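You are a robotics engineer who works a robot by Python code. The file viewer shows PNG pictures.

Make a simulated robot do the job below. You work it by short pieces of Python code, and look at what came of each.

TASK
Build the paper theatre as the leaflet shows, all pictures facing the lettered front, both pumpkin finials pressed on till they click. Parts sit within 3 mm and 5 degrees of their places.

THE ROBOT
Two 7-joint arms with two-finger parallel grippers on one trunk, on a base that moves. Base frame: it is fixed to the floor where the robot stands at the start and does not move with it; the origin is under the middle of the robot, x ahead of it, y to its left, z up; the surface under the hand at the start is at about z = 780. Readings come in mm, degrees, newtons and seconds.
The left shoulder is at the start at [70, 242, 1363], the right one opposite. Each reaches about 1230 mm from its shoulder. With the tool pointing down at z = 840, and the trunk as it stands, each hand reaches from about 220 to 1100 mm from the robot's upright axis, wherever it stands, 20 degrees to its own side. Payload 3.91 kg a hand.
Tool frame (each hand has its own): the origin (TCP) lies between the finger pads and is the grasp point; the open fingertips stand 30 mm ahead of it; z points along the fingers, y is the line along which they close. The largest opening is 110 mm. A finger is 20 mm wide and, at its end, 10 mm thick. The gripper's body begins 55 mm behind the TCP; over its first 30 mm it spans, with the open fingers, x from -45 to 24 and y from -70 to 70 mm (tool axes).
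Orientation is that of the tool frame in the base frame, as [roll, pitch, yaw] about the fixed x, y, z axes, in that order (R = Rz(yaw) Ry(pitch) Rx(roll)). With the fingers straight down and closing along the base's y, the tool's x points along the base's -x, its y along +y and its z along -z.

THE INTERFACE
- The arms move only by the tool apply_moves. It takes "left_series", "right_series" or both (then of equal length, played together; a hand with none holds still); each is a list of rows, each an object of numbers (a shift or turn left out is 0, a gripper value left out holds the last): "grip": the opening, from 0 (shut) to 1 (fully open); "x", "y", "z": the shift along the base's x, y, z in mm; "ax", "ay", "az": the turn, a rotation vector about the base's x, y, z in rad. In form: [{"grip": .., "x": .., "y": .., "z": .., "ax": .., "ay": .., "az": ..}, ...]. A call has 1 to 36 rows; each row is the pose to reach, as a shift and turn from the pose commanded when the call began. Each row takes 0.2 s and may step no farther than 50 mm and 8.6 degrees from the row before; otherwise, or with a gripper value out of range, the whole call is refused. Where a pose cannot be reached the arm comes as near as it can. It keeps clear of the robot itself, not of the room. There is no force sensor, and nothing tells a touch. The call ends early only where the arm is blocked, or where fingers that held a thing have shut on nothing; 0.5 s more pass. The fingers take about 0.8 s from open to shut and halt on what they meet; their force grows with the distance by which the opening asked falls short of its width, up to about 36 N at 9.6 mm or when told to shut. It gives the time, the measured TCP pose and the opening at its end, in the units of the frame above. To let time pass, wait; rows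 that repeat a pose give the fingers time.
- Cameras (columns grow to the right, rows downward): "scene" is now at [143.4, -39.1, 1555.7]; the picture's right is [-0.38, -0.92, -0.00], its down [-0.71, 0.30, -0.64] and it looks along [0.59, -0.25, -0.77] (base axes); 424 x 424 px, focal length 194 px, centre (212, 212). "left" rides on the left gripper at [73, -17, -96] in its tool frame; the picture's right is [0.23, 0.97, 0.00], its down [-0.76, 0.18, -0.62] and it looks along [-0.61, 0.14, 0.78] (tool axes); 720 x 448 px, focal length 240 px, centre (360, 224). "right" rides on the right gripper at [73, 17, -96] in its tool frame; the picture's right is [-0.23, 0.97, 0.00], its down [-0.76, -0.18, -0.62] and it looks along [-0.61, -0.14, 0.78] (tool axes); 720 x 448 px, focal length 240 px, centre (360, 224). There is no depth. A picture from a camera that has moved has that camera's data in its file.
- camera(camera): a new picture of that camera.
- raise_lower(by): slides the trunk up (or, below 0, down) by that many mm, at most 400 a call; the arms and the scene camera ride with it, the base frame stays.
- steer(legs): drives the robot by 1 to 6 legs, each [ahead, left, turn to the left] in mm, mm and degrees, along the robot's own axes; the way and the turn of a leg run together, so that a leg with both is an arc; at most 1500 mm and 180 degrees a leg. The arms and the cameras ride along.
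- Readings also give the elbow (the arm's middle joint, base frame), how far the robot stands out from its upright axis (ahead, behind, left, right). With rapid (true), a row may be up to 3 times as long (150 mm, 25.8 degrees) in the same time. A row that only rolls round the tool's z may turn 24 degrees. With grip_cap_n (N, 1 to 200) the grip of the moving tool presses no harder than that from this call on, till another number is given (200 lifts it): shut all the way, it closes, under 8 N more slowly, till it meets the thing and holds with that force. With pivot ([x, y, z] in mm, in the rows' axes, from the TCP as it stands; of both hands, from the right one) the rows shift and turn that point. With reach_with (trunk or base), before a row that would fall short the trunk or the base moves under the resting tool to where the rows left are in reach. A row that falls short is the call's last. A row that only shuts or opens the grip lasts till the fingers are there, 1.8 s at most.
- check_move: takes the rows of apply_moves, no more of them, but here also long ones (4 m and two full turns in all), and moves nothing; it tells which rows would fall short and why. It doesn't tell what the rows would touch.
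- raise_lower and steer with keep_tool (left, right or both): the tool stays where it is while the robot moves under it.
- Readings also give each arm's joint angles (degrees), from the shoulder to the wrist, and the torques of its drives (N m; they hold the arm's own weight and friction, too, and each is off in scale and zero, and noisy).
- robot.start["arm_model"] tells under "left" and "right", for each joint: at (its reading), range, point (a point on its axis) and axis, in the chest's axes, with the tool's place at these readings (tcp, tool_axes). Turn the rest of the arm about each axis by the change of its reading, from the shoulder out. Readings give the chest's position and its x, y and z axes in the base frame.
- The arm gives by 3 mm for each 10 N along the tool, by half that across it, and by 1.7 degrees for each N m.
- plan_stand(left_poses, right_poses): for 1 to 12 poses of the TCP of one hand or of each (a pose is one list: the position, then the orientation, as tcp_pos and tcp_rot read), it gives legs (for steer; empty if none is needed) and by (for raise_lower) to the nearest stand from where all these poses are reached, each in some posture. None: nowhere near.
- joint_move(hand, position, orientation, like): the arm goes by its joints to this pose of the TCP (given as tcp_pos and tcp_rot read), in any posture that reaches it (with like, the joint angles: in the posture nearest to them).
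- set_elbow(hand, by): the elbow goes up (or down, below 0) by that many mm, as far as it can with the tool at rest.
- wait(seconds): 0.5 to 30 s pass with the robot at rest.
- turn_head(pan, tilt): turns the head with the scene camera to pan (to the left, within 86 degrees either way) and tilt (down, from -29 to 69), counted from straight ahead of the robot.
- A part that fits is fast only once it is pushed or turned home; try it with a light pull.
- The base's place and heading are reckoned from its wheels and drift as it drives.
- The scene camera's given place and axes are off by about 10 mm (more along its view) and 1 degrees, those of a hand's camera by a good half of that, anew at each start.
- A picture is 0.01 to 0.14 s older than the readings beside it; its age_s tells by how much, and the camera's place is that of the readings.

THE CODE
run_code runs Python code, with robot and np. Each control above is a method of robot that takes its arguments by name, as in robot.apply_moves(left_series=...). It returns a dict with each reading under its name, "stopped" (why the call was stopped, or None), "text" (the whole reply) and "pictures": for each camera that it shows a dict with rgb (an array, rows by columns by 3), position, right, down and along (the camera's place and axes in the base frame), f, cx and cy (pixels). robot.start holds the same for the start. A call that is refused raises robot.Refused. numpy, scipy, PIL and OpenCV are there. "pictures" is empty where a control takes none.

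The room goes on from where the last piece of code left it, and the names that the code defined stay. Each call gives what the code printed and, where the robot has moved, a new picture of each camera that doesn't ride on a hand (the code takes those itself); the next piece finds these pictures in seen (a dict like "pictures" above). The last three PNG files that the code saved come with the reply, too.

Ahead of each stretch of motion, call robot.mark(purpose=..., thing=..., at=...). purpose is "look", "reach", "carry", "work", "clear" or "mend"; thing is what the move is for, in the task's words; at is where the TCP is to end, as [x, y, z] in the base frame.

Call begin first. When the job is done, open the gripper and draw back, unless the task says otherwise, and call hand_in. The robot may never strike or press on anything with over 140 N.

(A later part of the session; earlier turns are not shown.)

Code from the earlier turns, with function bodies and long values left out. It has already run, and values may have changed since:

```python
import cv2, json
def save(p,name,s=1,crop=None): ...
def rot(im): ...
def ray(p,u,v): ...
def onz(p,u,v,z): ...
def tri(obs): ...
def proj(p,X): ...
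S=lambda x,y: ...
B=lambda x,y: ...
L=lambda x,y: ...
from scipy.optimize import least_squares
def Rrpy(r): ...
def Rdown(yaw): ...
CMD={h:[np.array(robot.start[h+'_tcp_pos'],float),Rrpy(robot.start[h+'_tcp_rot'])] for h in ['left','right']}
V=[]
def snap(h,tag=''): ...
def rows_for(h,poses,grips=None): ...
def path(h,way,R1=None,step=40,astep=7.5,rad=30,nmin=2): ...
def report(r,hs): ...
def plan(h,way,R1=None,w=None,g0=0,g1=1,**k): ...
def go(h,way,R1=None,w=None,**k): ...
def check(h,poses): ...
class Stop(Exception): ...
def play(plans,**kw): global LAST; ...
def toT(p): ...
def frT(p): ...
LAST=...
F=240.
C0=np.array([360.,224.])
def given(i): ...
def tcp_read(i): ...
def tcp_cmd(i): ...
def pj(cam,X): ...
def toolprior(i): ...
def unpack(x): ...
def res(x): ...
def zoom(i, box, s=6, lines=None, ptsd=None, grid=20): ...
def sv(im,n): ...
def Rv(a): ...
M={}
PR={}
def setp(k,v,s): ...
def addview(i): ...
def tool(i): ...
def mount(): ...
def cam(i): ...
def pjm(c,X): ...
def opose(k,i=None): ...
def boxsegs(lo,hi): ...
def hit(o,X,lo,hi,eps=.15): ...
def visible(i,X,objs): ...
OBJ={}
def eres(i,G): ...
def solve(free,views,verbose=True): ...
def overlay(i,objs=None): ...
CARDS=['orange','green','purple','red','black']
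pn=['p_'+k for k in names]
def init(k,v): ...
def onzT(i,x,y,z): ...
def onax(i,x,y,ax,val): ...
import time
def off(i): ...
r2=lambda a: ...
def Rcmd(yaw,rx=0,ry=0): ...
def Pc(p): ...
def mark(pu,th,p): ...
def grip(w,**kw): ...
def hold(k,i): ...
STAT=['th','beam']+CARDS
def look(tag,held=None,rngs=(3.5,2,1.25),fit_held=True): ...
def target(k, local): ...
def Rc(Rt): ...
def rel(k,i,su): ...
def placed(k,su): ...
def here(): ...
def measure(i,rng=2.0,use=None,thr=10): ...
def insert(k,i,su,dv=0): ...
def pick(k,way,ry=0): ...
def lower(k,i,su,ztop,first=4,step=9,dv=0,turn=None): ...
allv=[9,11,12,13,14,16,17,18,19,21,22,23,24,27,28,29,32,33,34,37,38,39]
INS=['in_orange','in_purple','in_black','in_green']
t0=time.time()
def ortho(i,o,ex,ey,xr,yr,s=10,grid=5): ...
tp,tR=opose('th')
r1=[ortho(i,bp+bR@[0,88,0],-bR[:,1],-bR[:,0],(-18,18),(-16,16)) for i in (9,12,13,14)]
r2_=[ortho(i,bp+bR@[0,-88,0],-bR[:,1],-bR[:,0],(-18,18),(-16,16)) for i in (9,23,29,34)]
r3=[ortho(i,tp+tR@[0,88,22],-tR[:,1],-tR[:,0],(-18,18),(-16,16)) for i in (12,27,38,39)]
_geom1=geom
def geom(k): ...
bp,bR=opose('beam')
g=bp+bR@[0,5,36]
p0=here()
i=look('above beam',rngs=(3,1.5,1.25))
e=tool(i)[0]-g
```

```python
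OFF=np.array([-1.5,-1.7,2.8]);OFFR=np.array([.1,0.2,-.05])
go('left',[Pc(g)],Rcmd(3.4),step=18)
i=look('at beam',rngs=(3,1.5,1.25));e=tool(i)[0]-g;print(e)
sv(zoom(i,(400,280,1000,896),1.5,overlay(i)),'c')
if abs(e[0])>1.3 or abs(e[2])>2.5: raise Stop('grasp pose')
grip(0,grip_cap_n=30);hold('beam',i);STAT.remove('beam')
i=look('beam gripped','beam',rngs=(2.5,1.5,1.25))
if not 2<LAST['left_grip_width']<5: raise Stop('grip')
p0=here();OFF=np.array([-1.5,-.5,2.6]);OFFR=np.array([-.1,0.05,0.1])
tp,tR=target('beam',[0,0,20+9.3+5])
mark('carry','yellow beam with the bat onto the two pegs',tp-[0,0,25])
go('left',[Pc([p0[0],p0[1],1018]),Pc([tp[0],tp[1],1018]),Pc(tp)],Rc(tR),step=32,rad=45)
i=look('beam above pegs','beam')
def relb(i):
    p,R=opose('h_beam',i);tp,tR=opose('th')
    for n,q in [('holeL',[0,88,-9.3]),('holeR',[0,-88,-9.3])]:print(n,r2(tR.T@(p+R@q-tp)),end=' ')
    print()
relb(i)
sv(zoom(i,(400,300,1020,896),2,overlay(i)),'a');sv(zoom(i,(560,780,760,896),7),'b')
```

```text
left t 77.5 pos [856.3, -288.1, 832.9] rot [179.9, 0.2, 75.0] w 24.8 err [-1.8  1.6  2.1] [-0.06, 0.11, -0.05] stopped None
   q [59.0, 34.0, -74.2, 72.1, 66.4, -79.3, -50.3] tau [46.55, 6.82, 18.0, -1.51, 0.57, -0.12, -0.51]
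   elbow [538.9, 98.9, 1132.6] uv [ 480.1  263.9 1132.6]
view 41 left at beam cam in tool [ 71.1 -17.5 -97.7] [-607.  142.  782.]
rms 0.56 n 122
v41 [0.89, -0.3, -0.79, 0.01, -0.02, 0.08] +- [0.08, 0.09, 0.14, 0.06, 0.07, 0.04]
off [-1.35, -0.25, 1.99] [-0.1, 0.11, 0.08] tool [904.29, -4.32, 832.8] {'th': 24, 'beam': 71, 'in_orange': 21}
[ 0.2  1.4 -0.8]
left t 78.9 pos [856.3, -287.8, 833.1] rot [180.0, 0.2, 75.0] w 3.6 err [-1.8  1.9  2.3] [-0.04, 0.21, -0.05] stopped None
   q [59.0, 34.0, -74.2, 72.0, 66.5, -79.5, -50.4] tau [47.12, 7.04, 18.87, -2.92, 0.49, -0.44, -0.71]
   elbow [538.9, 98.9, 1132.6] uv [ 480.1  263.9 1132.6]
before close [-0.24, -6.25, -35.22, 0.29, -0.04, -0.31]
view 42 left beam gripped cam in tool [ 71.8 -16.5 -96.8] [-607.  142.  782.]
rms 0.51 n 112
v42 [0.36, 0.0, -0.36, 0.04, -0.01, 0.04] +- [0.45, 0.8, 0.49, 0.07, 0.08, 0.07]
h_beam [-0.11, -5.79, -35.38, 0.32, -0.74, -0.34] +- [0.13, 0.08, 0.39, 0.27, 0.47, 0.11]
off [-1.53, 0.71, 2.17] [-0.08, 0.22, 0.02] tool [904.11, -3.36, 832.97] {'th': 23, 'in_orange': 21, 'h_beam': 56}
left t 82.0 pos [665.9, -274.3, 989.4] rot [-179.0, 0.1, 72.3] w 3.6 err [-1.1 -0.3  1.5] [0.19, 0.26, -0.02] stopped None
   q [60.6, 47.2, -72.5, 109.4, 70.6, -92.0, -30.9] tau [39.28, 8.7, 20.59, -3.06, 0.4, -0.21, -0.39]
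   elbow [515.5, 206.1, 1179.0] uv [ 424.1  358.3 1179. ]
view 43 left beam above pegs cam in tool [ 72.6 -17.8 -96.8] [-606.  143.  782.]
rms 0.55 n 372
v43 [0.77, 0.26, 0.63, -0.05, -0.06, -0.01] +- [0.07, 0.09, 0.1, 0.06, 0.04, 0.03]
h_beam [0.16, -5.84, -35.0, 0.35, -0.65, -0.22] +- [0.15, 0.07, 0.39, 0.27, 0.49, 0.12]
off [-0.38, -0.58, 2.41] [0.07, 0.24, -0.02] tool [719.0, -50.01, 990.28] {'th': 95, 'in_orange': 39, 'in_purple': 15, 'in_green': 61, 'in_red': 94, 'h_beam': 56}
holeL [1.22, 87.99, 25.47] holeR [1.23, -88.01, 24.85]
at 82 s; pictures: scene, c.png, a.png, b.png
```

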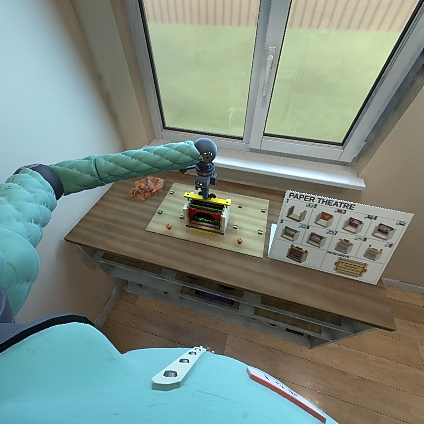

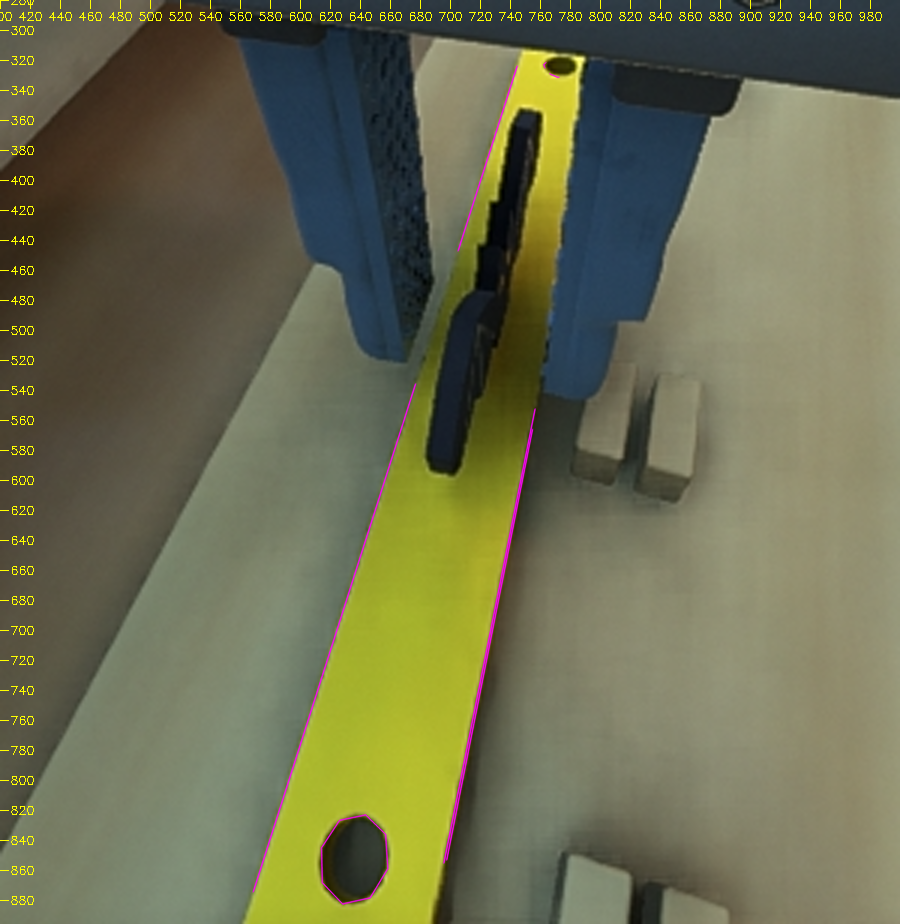

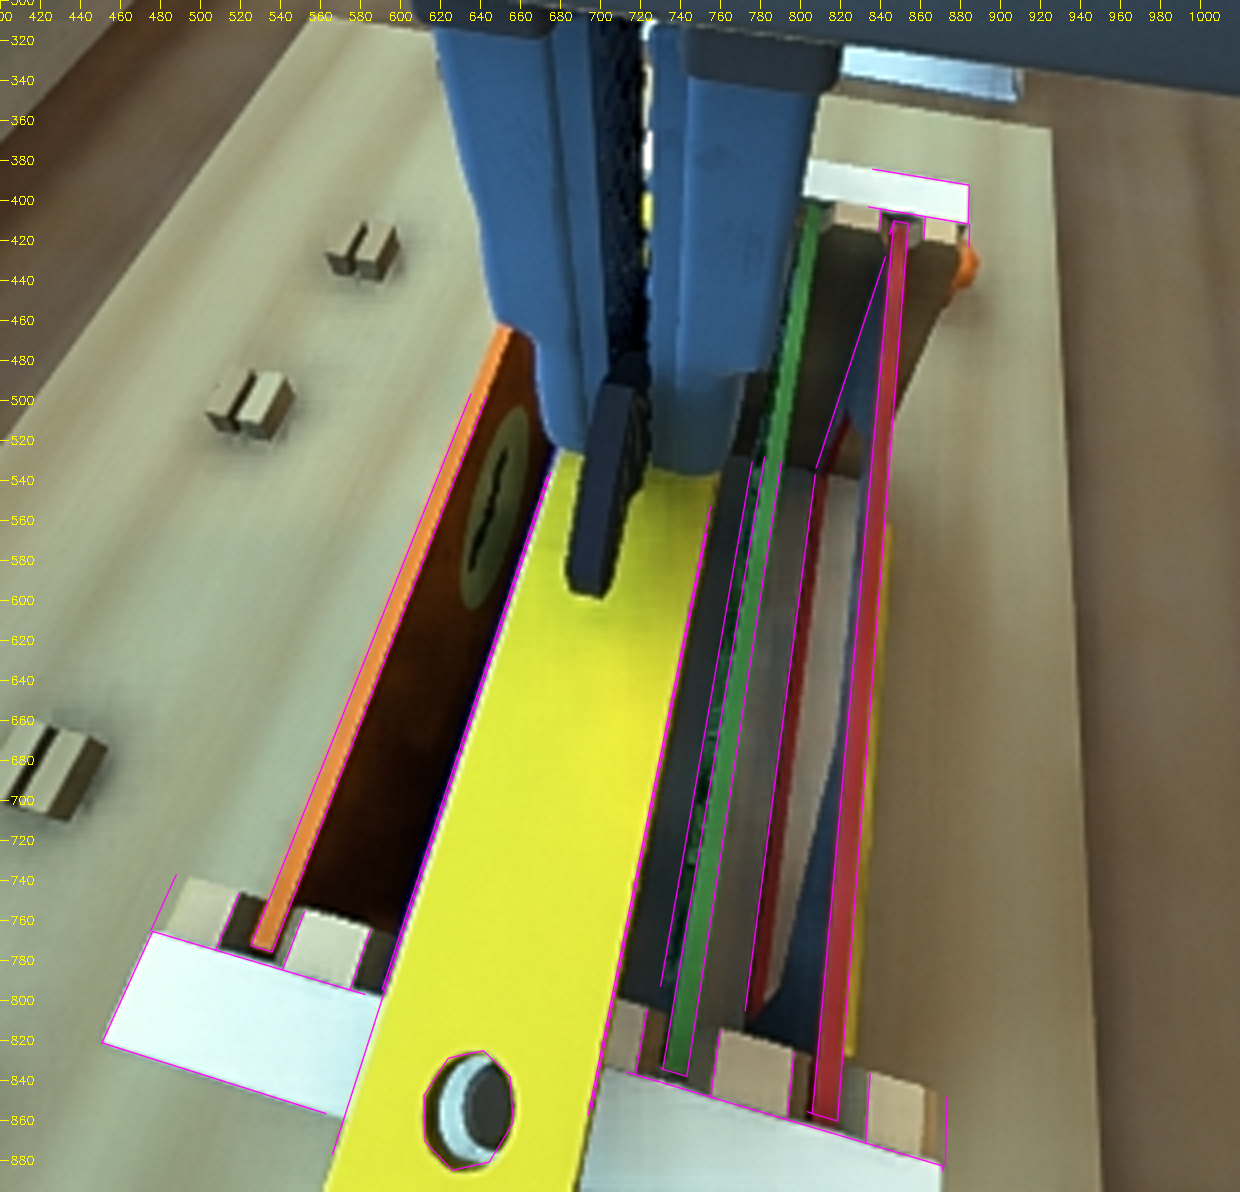

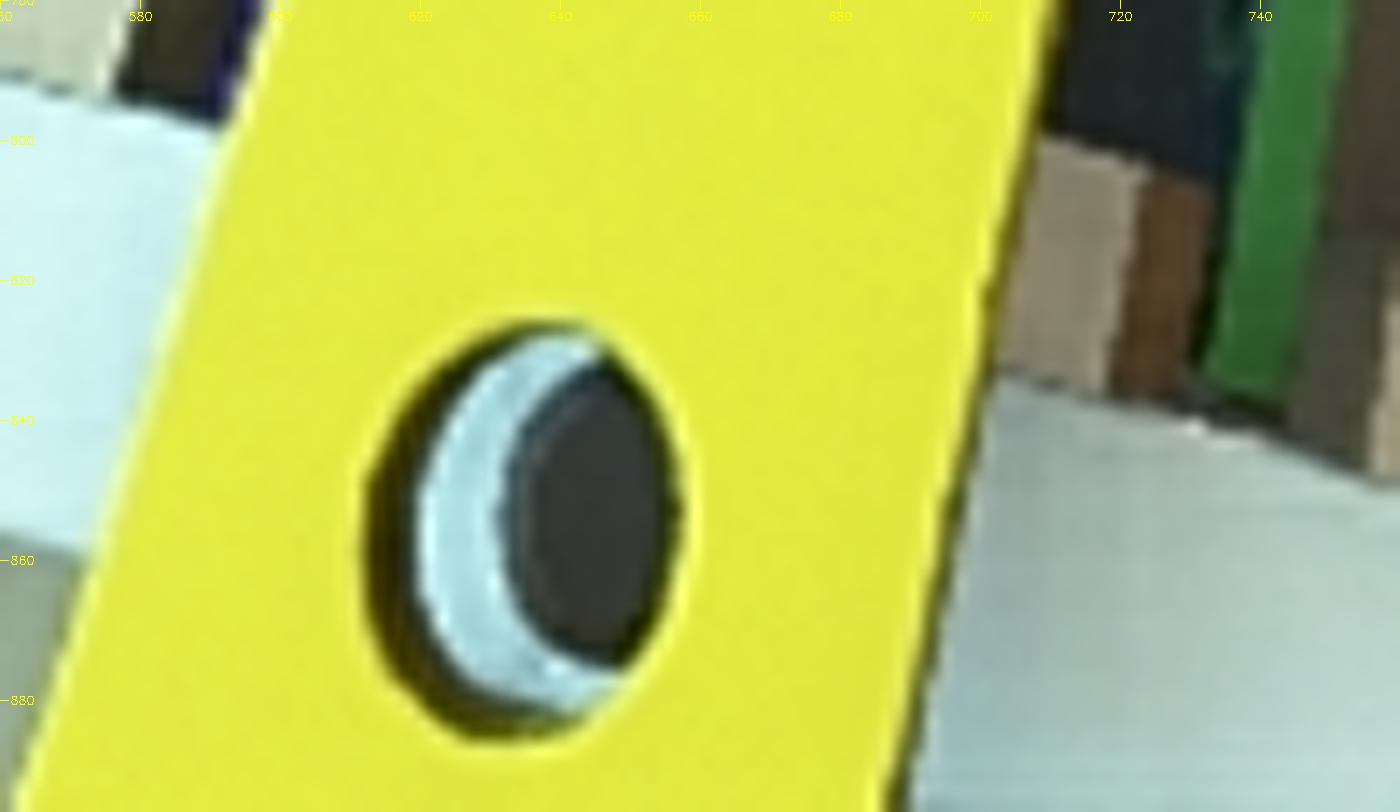

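```python
M['h_beam'][4]=-.05;PR['h_beam'][1][4]=.1
lower('beam',43,0,9.3+11,first=2,step=5,turn=True)
i=look('beam on pegs','beam',rngs=(2.5,1.5,1.25));relb(i)
sv(zoom(i,(560,780,760,896),5),'b')
if off(i)[0][2]>4.2 or abs(M['h_beam'][3]-.35)>.7 or abs(M['h_beam'][2]+35)>1: raise Stop('beam')
lower('beam',i,0,9.2,first=2,step=5,turn=False)
i=look('beam down','beam',rngs=(2.5,1.5,1.25));relb(i)
sv(zoom(i,(380,300,1020,896),2,overlay(i)),'a')
```

```text
corr [-1.81, 0.15, 0.0] [-0.19, -0.88, -0.0]
left t 83.2 pos [664.8, -272.7, 975.7] rot [179.8, 0.2, 72.2] w 3.6 err [-0.5  0.5  2. ] [0.19, -0.08, -0.11] stopped None
   q [59.6, 47.4, -72.9, 109.6, 68.7, -90.4, -30.9] tau [38.61, 7.0, 20.37, -1.67, 0.99, -0.28, -0.87]
   elbow [510.3, 205.9, 1178.3] uv [ 419.2  356.4 1178.3]
view 44 left beam on pegs cam in tool [ 71.4 -17.7 -96.9] [-607.  144.  782.]
rms 0.54 n 383
v44 [-0.31, -0.19, 0.73, -0.05, -0.09, 0.02] +- [0.06, 0.07, 0.09, 0.05, 0.04, 0.03]
h_beam [0.1, -5.86, -35.27, 0.32, -0.03, -0.29] +- [0.14, 0.07, 0.39, 0.27, 0.1, 0.11]
off [-1.11, -0.67, 3.07] [0.14, -0.12, -0.06] tool [716.45, -49.94, 976.76] {'th': 100, 'in_orange': 37, 'in_purple': 32, 'in_green': 57, 'in_red': 91, 'h_beam': 54}
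holeL [-0.35, 87.95, 11.46] holeR [-0.7, -88.05, 11.33] 
corr [0.53, 0.05, -0.0] [0.0, 0.0, 0.0]
left t 84.2 pos [663.7, -273.2, 964.9] rot [179.9, 0.3, 72.2] w 3.6 err [-2.1  0.2  2.7] [0.13, 0.05, -0.11] stopped None
   q [59.0, 47.3, -73.1, 109.1, 68.2, -89.8, -31.1] tau [35.47, 8.13, 17.01, -3.1, 0.8, -0.46, -0.66]
   elbow [505.6, 210.4, 1172.9] uv [ 413.3  359.2 1172.9]
view 45 left beam down cam in tool [ 71.7 -17.1 -97.2] [-606.  143.  782.]
rms 0.54 n 375
v45 [0.4, 0.72, 1.78, -0.02, -0.13, 0.02] +- [0.05, 0.06, 0.08, 0.05, 0.04, 0.02]
h_beam [0.46, -6.05, -35.37, 0.22, -0.02, 0.1] +- [0.14, 0.09, 0.4, 0.28, 0.1, 0.12]
off [-1.57, -0.45, 4.93] [0.09, -0.01, -0.04] tool [716.52, -49.66, 967.12] {'th': 107, 'in_orange': 36, 'in_purple': 32, 'in_green': 54, 'in_red': 92, 'h_beam': 42}
holeL [-0.64, 87.99, 1.5] holeR [0.28, -88.01, 1.83]
at 84 s; pictures: scene, b.png, a.png
```

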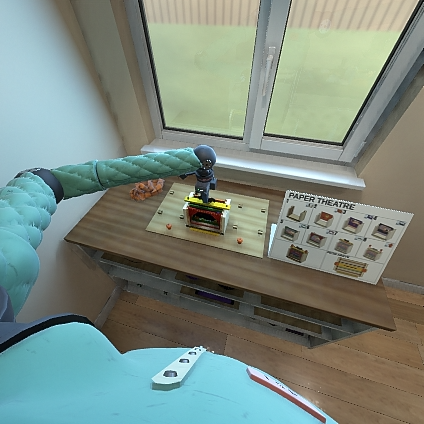

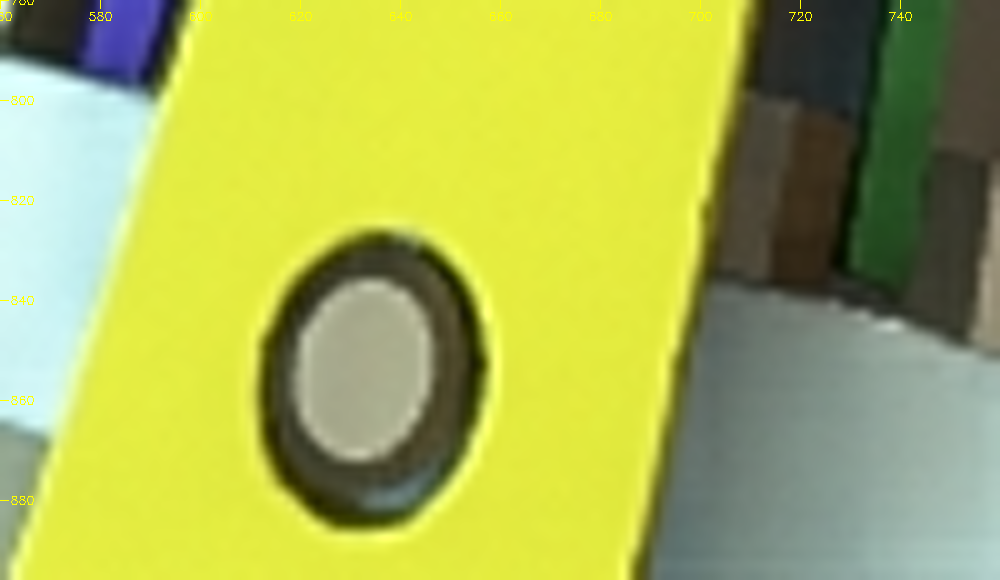

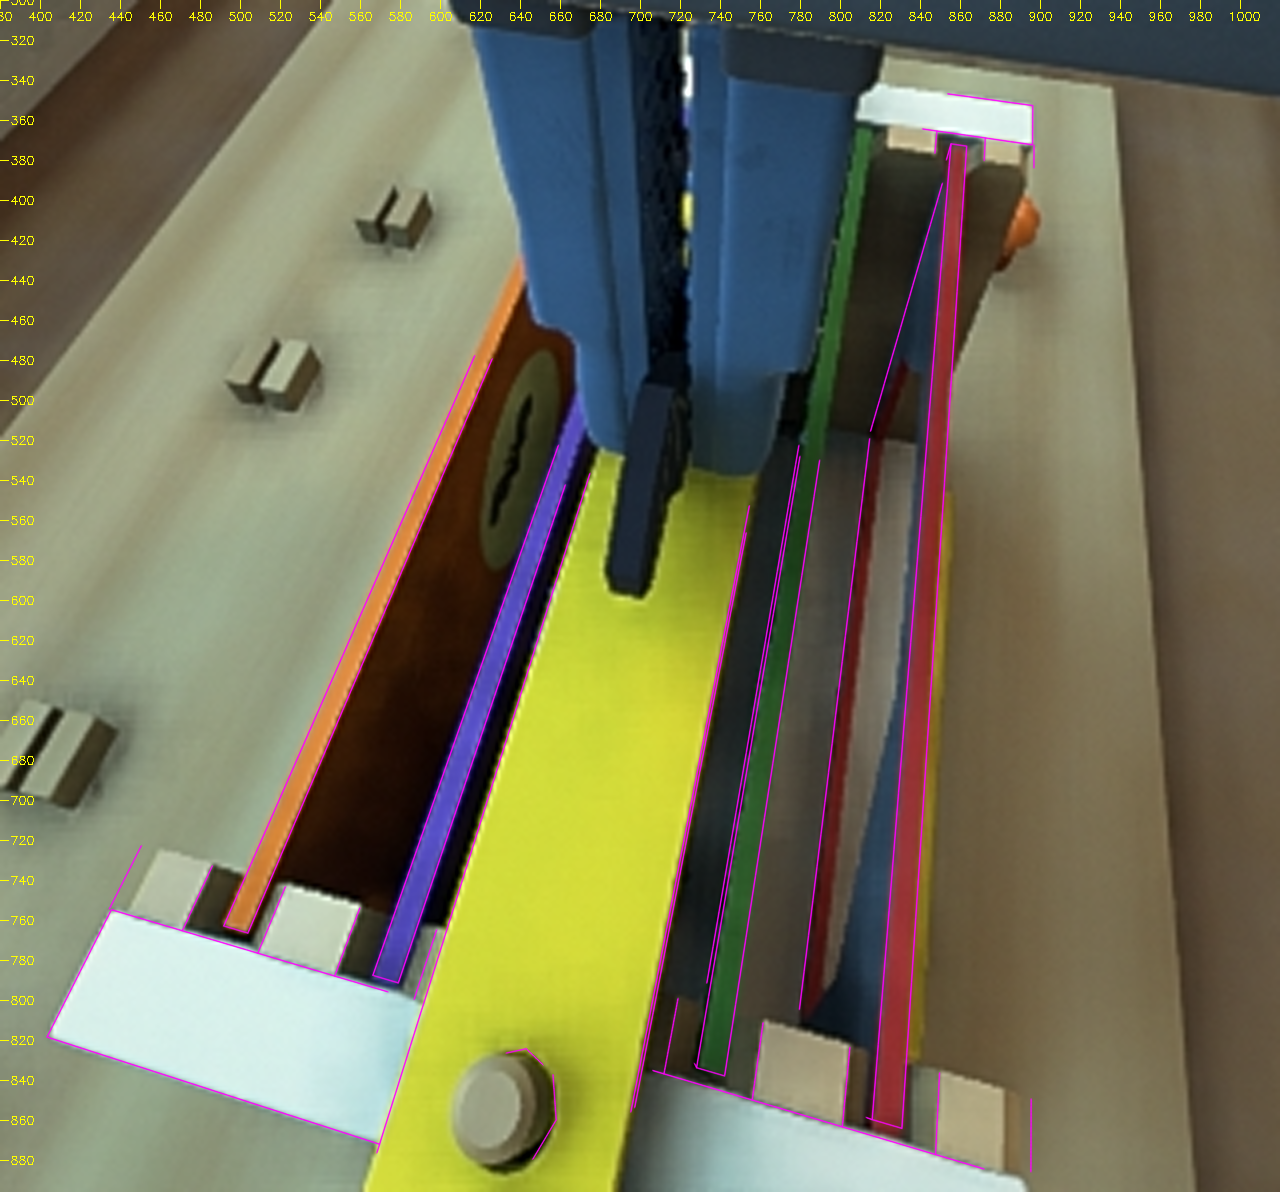

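```python
def triT(obs):
    A=np.zeros((3,3));b=np.zeros(3);R=[]
    for i,x,y in obs:
        c=cam(i);d=c[1]@np.r_[(np.array([x,y])/2-C0)/F,1];d/=np.linalg.norm(d);Mx=np.eye(3)-np.outer(d,d);A+=Mx;b+=Mx@c[0];R.append((c[0],Mx))
    x=np.linalg.solve(A,b);return x,[round(float(np.linalg.norm(Mx@(x-o))),1) for o,Mx in R]
print(triT([(13,888.5,641),(14,914,585),(15,916,584)]))
print(triT([(24,882.5,727),(25,919,709),(39,833.5,372),(37,805,475),(12,1015,487),(11,1011,861)]))
def side(i,c,s=8):
    d=np.array(c)-cam(i)[0];d/=np.linalg.norm(d);ex=np.cross(d,[0,0,1]);ex/=np.linalg.norm(ex);ey=np.cross(d,ex)
    print(i,'elev',round(float(np.degrees(np.arcsin(-d[2]))),1),end='; ')
    return ortho(i,c,ex,ey,(-22,22),(-26,26),s)
cR=[645.5,-225.3,809]
sv(np.vstack([np.hstack([side(i,cR) for i in r]) for r in [(39,34,12,37),(11,24,25,38)]]),'a')
print(onzT(13,888.5,641,809),onzT(14,914,585,809))
save(rot(V[10]['rgb'])[355:395,0:50],'b.png',16)
save(rot(V[10]['rgb'])[225:345,255:355],'c.png',9)
```

```text
(array([630.5, 110.2, 805.3]), [0.3, 0.2, 0.5])
(array([ 643.3, -229.3,  806.4]), [0.3, 0.1, 0.2, 0.4, 0.3, 0.2])
39 elev 41.9; 34 elev 41.9; 12 elev 45.7; 37 elev 54.5; 11 elev 66.0; 24 elev 73.2; 25 elev 69.0; 38 elev 52.8; [631.7 111.4 809. ] [631.8 112.1 809. ]
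at 84 s; pictures: a.png, b.png, c.png
```

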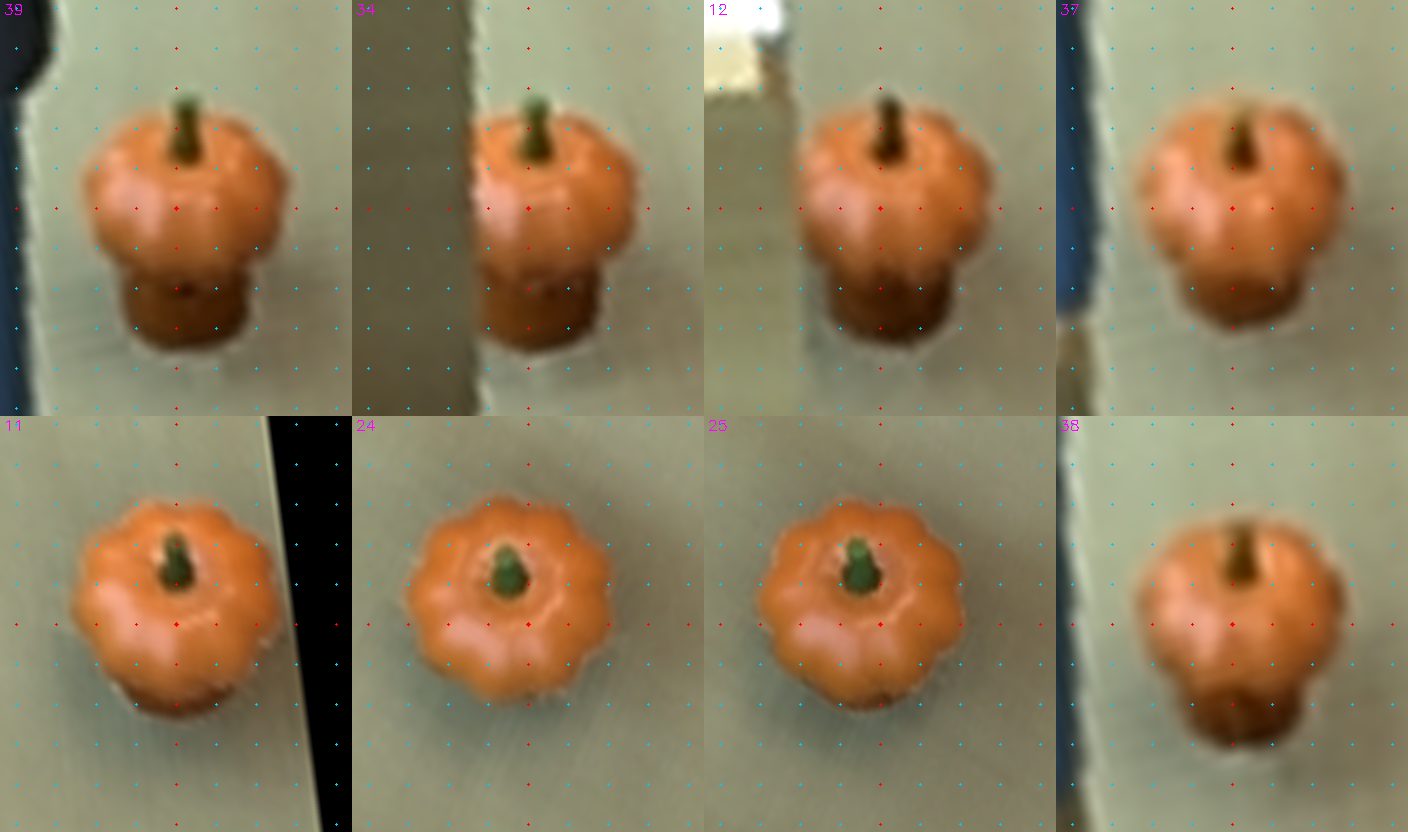

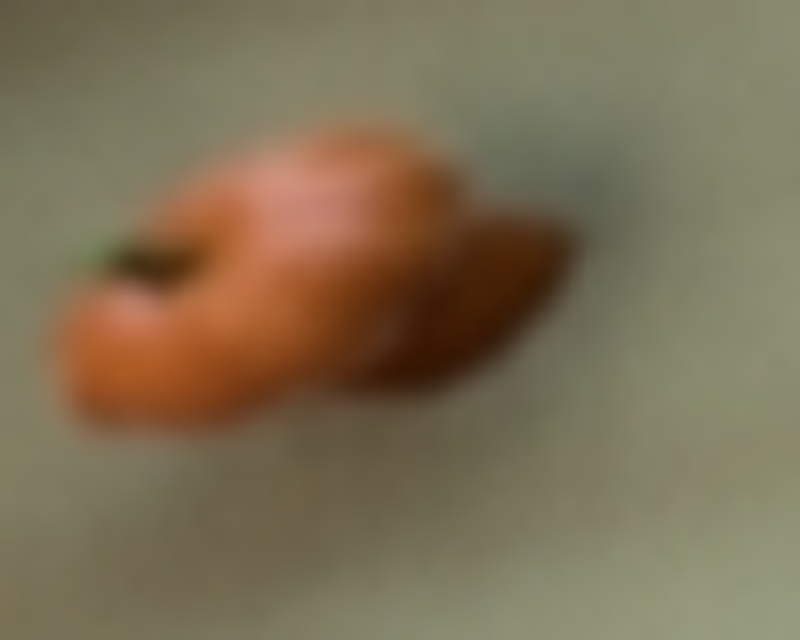

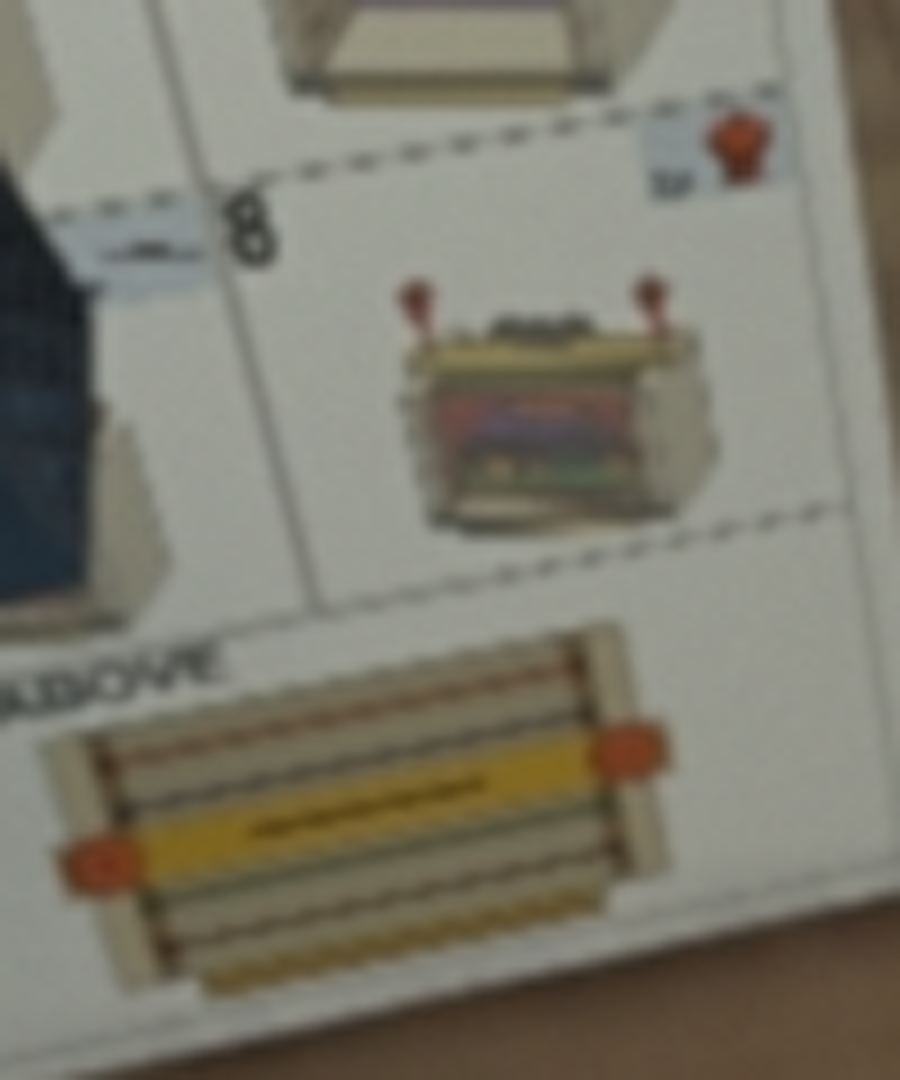

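```python
mark('clear','yellow beam with the bat',here()+[0,0,45])
grip(22)
p,R=opose('th');setp('on_beam',np.r_[p+R@[0,0,10],M['th'][3:]],[.5,.5,1.5,.3,.2,.3]);STAT.append('on_beam')
i=look('beam released',rngs=(2.5,1.5,1.25));solve(['v%d'%i,'on_beam'],[i]);print('beam top over wall',M['on_beam'][2]-M['th'][2])
sv(zoom(i,(380,280,1020,896),1.8,overlay(i)),'b')
OFF=np.array([-1.5,.3,2.8]);OFFR=np.array([0,0.15,0.1])
g=np.array([631,110.5,807+20]);p0=here()
mark('reach','left pumpkin finial',g)
go('left',[Pc([p0[0],p0[1],1020]),Pc([g[0],g[1],1000]),Pc(g+[0,0,55])],Rcmd(.5),w=44,g0=.15,g1=.6,step=32,rad=28)
i=look('above pumpkin L',rngs=(3,1.5,1.25));print(tool(i)[0]-g)
sv(zoom(i,(300,280,1100,896),1.9,overlay(i)),'a')
```

```text
left t 85.0 pos [664.5, -273.4, 965.2] rot [179.9, 0.2, 72.2] w 21.8 err [-1.3 -0.   3. ] [0.22, 0.02, -0.11] stopped None
   q [58.9, 47.2, -73.2, 109.1, 68.1, -89.8, -31.1] tau [39.45, 7.25, 20.55, -1.51, 0.47, -0.3, -0.63]
   elbow [506.2, 207.8, 1171.8] uv [ 414.7  357.  1171.8]
view 46 left beam released cam in tool [ 72.1 -17.4 -97. ] [-607.  144.  782.]
rms 0.56 n 315
v46 [-0.33, -0.09, -1.31, -0.03, 0.04, 0.05] +- [0.05, 0.06, 0.08, 0.05, 0.04, 0.03]
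off [-1.56, -1.02, 2.06] [0.17, 0.12, -0.01] tool [716.52, -50.24, 964.25] {'th': 90, 'in_orange': 33, 'in_purple': 44, 'in_green': 40, 'in_red': 63, 'on_beam': 39}
rms 0.49 n 321
v46 [-0.42, -0.09, -1.31, -0.02, -0.0, 0.03] +- [0.06, 0.06, 0.08, 0.05, 0.04, 0.03]
on_beam [717.15, -55.78, 929.99, 0.02, -0.1, 0.48] +- [0.13, 0.2, 0.59, 0.28, 0.2, 0.1]
beam top over wall 9.160695457597399
left t 87.8 pos [633.7, -94.7, 880.8] rot [179.9, 0.1, 72.1] w 44.0 err [-1.2  0.4  1.6] [-0.08, 0.08, 0.1] stopped None
   q [50.0, 64.2, -74.9, 113.6, 65.5, -77.0, -40.0] tau [29.23, 18.37, 18.81, -2.05, 0.55, -0.14, -0.16]
   elbow [410.2, 344.2, 1199.7] uv [ 280.6  456.1 1199.7]
view 47 left above pumpkin L cam in tool [ 71.8 -17.5 -96.4] [-607.  142.  782.]
rms 0.59 n 36
v47 [-0.52, 2.19, 0.0, 0.01, 0.0, 0.07] +- [0.2, 0.35, 0.8, 0.08, 0.08, 0.08]
off [-1.92, 1.54, 1.64] [-0.1, 0.1, 0.24] tool [630.58, 111.74, 880.84] {'th': 30}
[-0.4  1.2 53.8]
at 88 s; pictures: scene, b.png, a.png
```

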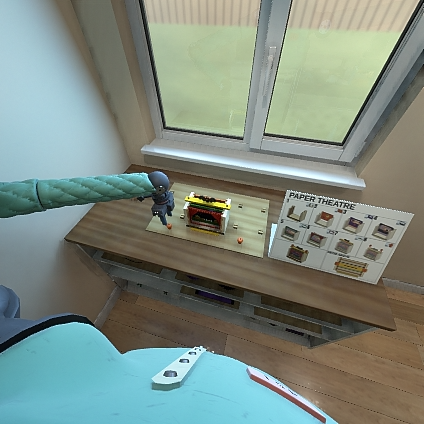

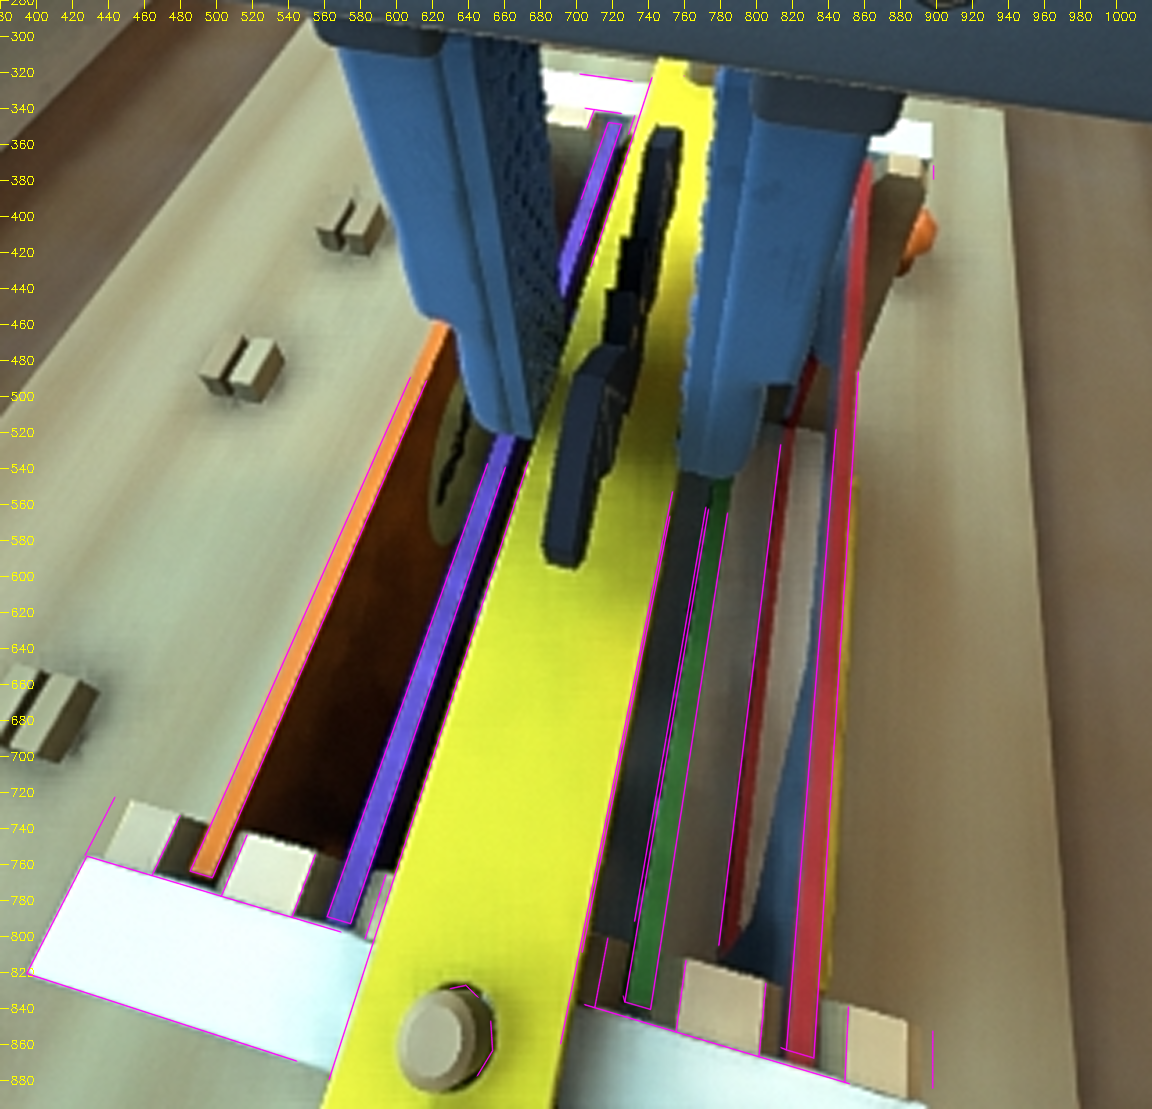

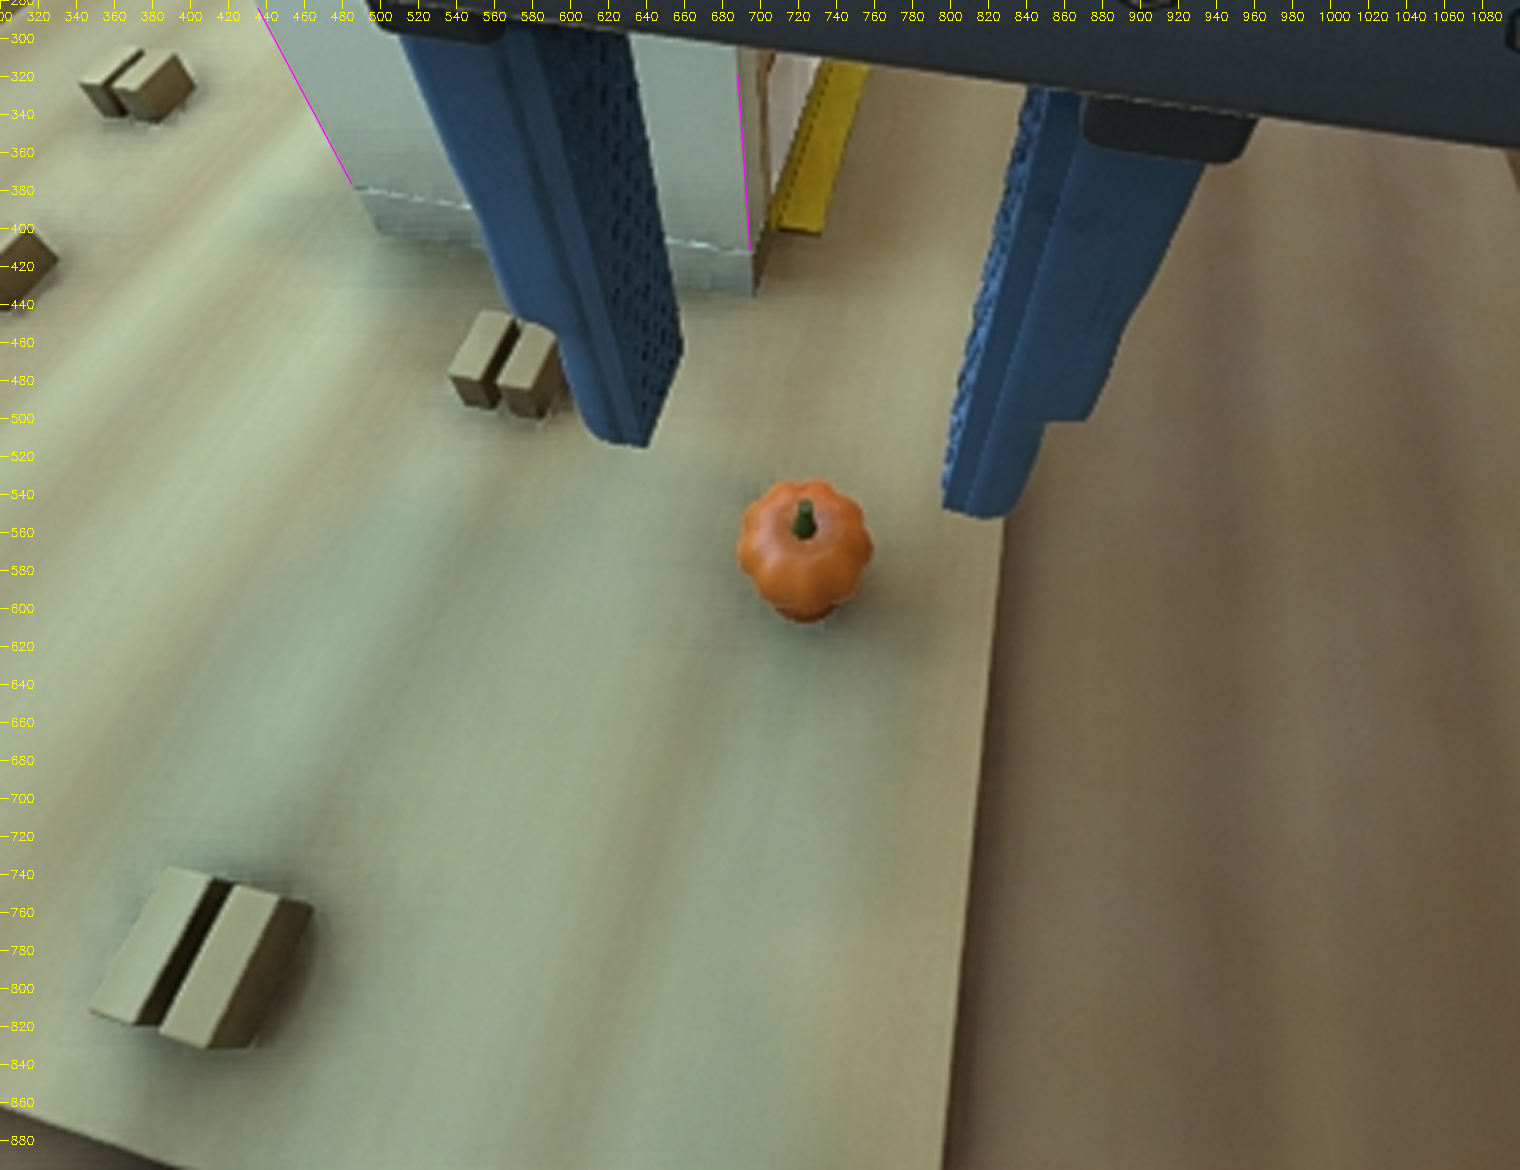

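```python
def pcontour(i,c,R=26):
    cm=cam(i);q=pjm(cm,c);rp=R*F/((np.array(c)-cm[0])@cm[1])[2];x0,y0=np.maximum(np.floor(q-rp).astype(int),0);x1,y1=np.ceil(q+rp).astype(int)
    im=cv2.resize(rot(V[i]['rgb'])[y0:y1,x0:x1],None,fx=6,fy=6,interpolation=cv2.INTER_CUBIC).astype(float)
    m=((im[...,0]-im[...,1])/(im[...,0]+im[...,1]+10)>.13).astype(np.uint8)
    cs,_=cv2.findContours(m,cv2.RETR_EXTERNAL,cv2.CHAIN_APPROX_NONE);k=max(cs,key=cv2.contourArea)[:,0]
    k=k[np.linspace(0,len(k)-1,80).astype(int)]
    return (k+.5)/6+[x0,y0]
def psdf(Xl,sh):
    a,c,hb,r=sh;rr=np.hypot(Xl[...,0],Xl[...,1]);z=Xl[...,2]
    k0=np.hypot(rr/a,(z-hb)/c);k1=np.hypot(rr/a/a,(z-hb)/c/c);d1=k0*(k0-1)/np.maximum(k1,1e-6)
    dx=rr-r;dz=abs(z-8)-8;d2=np.minimum(np.maximum(dx,dz),0)+np.hypot(np.maximum(dx,0),np.maximum(dz,0))
    return np.minimum(d1,d2)
def pres(cm,pts,base,sh,R=np.eye(3)):
    d=np.c_[(pts-C0)/F,np.ones(len(pts))]@cm[1].T;d/=np.linalg.norm(d,axis=1)[:,None]
    t=np.linalg.norm(base+R@[0,0,14]-cm[0])+np.arange(-24,24,.2)
    return psdf((cm[0]+d[:,None]*t[None,:,None]-base)@R,sh).min(1)
vR=[11,12,24,25,37,38,39];vL=[13,14,15,47]
CT={i:pcontour(i,[643.3,-229.3,804]) for i in vR};CT.update({i:pcontour(i,[631,110.5,804]) for i in vL})
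def f(x): return np.concatenate([pres(cam(i),CT[i],np.r_[x[0:2],x[4]],x[5:]) for i in vR]+[pres(cam(i),CT[i],np.r_[x[2:4],x[4]],x[5:]) for i in vL])
so=least_squares(f,[643.3,-229.3,631,110.5,788,12.7,9,19,8],loss='soft_l1',f_scale=.4,diff_step=1e-5)
print(r2(so.x),np.std(so.fun));SH=so.x[5:];ZB=so.x[4];pumpR=np.r_[so.x[:2],ZB];pumpL=np.r_[so.x[2:4],ZB]
for i in vL+vR:
    b=pumpL if i in vL else pumpR
    s_=least_squares(lambda x:pres(cam(i),CT[i],b+np.r_[x,0],SH),[0.1,0.1],loss='soft_l1',f_scale=.4,diff_step=1e-2);print(i,r2(s_.x),r2(b+np.r_[s_.x,0]-tool(i)[0]))
sv(zoom(47,(660,510,790,630),7,ptsd=CT[47]),'a')
```

```text
[643.52, -229.34, 630.94, 110.7, 788.41, 13.09, 8.08, 18.41, 8.52] 0.5844626644040005
13 [0.24, -0.35] [-88.06, -24.06, -198.82]
14 [0.18, -0.42] [-79.64, -27.08, -128.54]
15 [-0.18, -0.2] [-80.1, -26.95, -127.87]
47 [-0.44, 1.19] [-0.08, 0.15, -92.43]
11 [0.01, 0.24] [-130.05, -124.31, -269.5]
12 [-0.06, -0.31] [-84.73, -249.92, -239.83]
24 [-0.24, -0.1] [-79.66, 22.76, -178.24]
25 [-0.19, -0.22] [-80.52, 23.48, -127.59]
37 [0.11, 0.42] [-33.69, -173.52, -268.29]
38 [0.23, 0.25] [-33.2, -173.0, -247.37]
39 [0.25, -0.15] [-32.78, -174.53, -146.53]
at 88 s; pictures: a.png
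```

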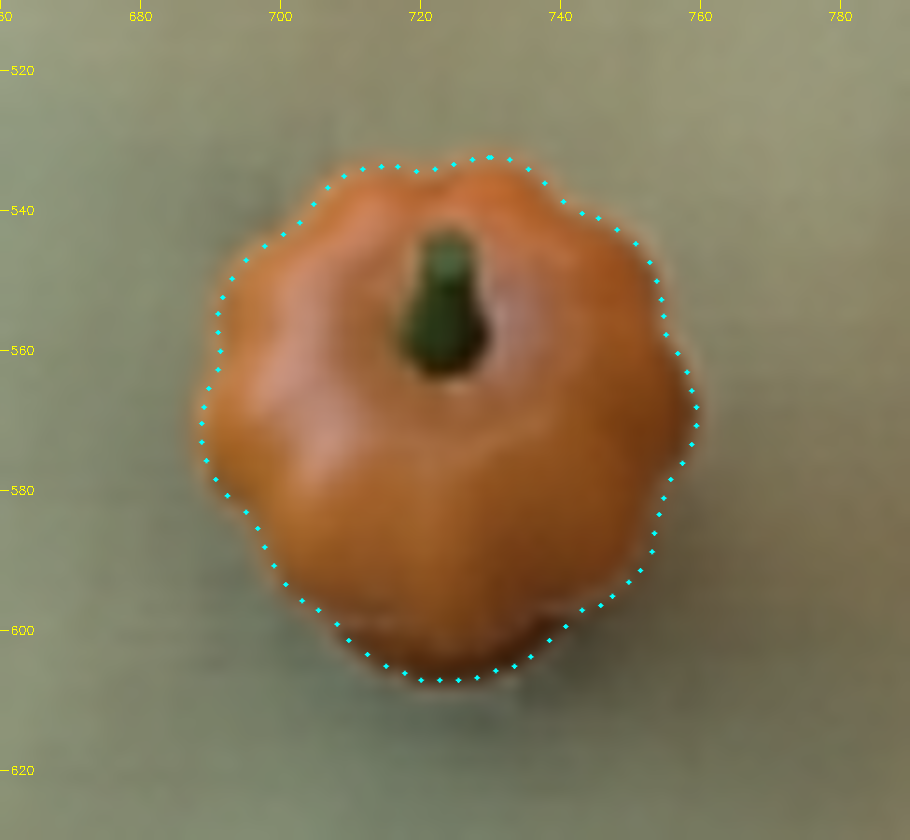

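```python
def pmodel(base,R=np.eye(3)):
    a=np.linspace(0,2*np.pi,33);Ls=[]
    for r,z in [(8,0),(12.8,18.5)]:Ls.append(base+np.c_[r*np.cos(a),r*np.sin(a),z+0*a]@R.T)
    Ls.append(base+np.array([[0,0,0],[0,0,35]])@R.T);return Ls
def plines(cm,base,R=np.eye(3),col=(0,255,255)):
    out=[]
    for Lx in pmodel(base,R):
        q=pjm(cm,Lx);out+=[(q[j],q[j+1],col) for j in range(len(q)-1)]
    return out
go('left',[CMD['left'][0]+[0,0,-55]],step=18)
i=look('at pumpkin L',rngs=(3,1.5,1.25))
CT[i]=pcontour(i,pumpL+[0,0,15],22)
s_=least_squares(lambda x:pres(cam(i),CT[i],pumpL+np.r_[x,0],SH),[0.1,0.1],loss='soft_l1',f_scale=.4,diff_step=1e-2);e=pumpL+np.r_[s_.x,0]-tool(i)[0];print(r2(s_.x),r2(e))
sv(zoom(i,(580,400,880,620),4,plines(cam(i),pumpL+np.r_[s_.x,0])),'b')
if abs(e[0])>1.5 or abs(e[1])>2.5: raise Stop('off')
grip(0,grip_cap_n=34)
j=look('pumpkin L gripped',rngs=(3,1.5,1.25))
sv(zoom(j,(580,400,880,620),4,plines(cam(i),pumpL+np.r_[s_.x,0])),'a')
```

```text
left t 89.2 pos [632.7, -93.0, 826.6] rot [179.9, 0.1, 72.2] w 44.0 err [-2.2  2.1  2.4] [-0.08, 0.08, 0.2] stopped None
   q [46.9, 62.1, -76.1, 109.9, 62.4, -73.5, -40.5] tau [29.67, 18.82, 18.36, -1.87, 0.72, -0.22, -0.62]
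   elbow [411.2, 331.9, 1174.6] uv [ 285.4  444.7 1174.6]
view 48 left at pumpkin L cam in tool [ 70.2 -17.4 -96.2] [-605.  141.  784.]
rms 0.33 n 8
v48 [0.5, 0.45, -0.0, 0.0, -0.0, 0.02] +- [0.42, 0.59, 0.8, 0.08, 0.08, 0.08]
off [-2.38, 0.43, 2.24] [-0.04, 0.08, 0.22] tool [630.12, 110.63, 826.44] {'th': 2}
[-0.56, 1.69] [0.26, 1.76, -38.04]
left t 90.2 pos [633.8, -94.8, 826.6] rot [180.0, -0.1, 72.3] w 24.4 err [-1.1  0.3  2.4] [0.14, 0.11, 0.3] stopped None
   q [47.0, 62.1, -76.1, 109.9, 62.5, -73.7, -40.5] tau [29.15, 17.08, 16.57, -1.2, 0.87, -0.14, -0.38]
   elbow [409.7, 334.5, 1177.7] uv [ 283.2  446.7 1177.7]
view 49 left pumpkin L gripped cam in tool [ 72.  -17.9 -96.4] [-608.  142.  781.]
rms 0.37 n 7
v49 [0.44, 0.49, 0.0, 0.0, -0.0, 0.02] +- [0.66, 0.62, 0.8, 0.08, 0.08, 0.08]
off [-1.03, -0.21, 2.52] [0.04, 0.13, 0.29] tool [631.47, 109.99, 826.72] {'th': 1}
at 90 s; pictures: scene, b.png, a.png
```

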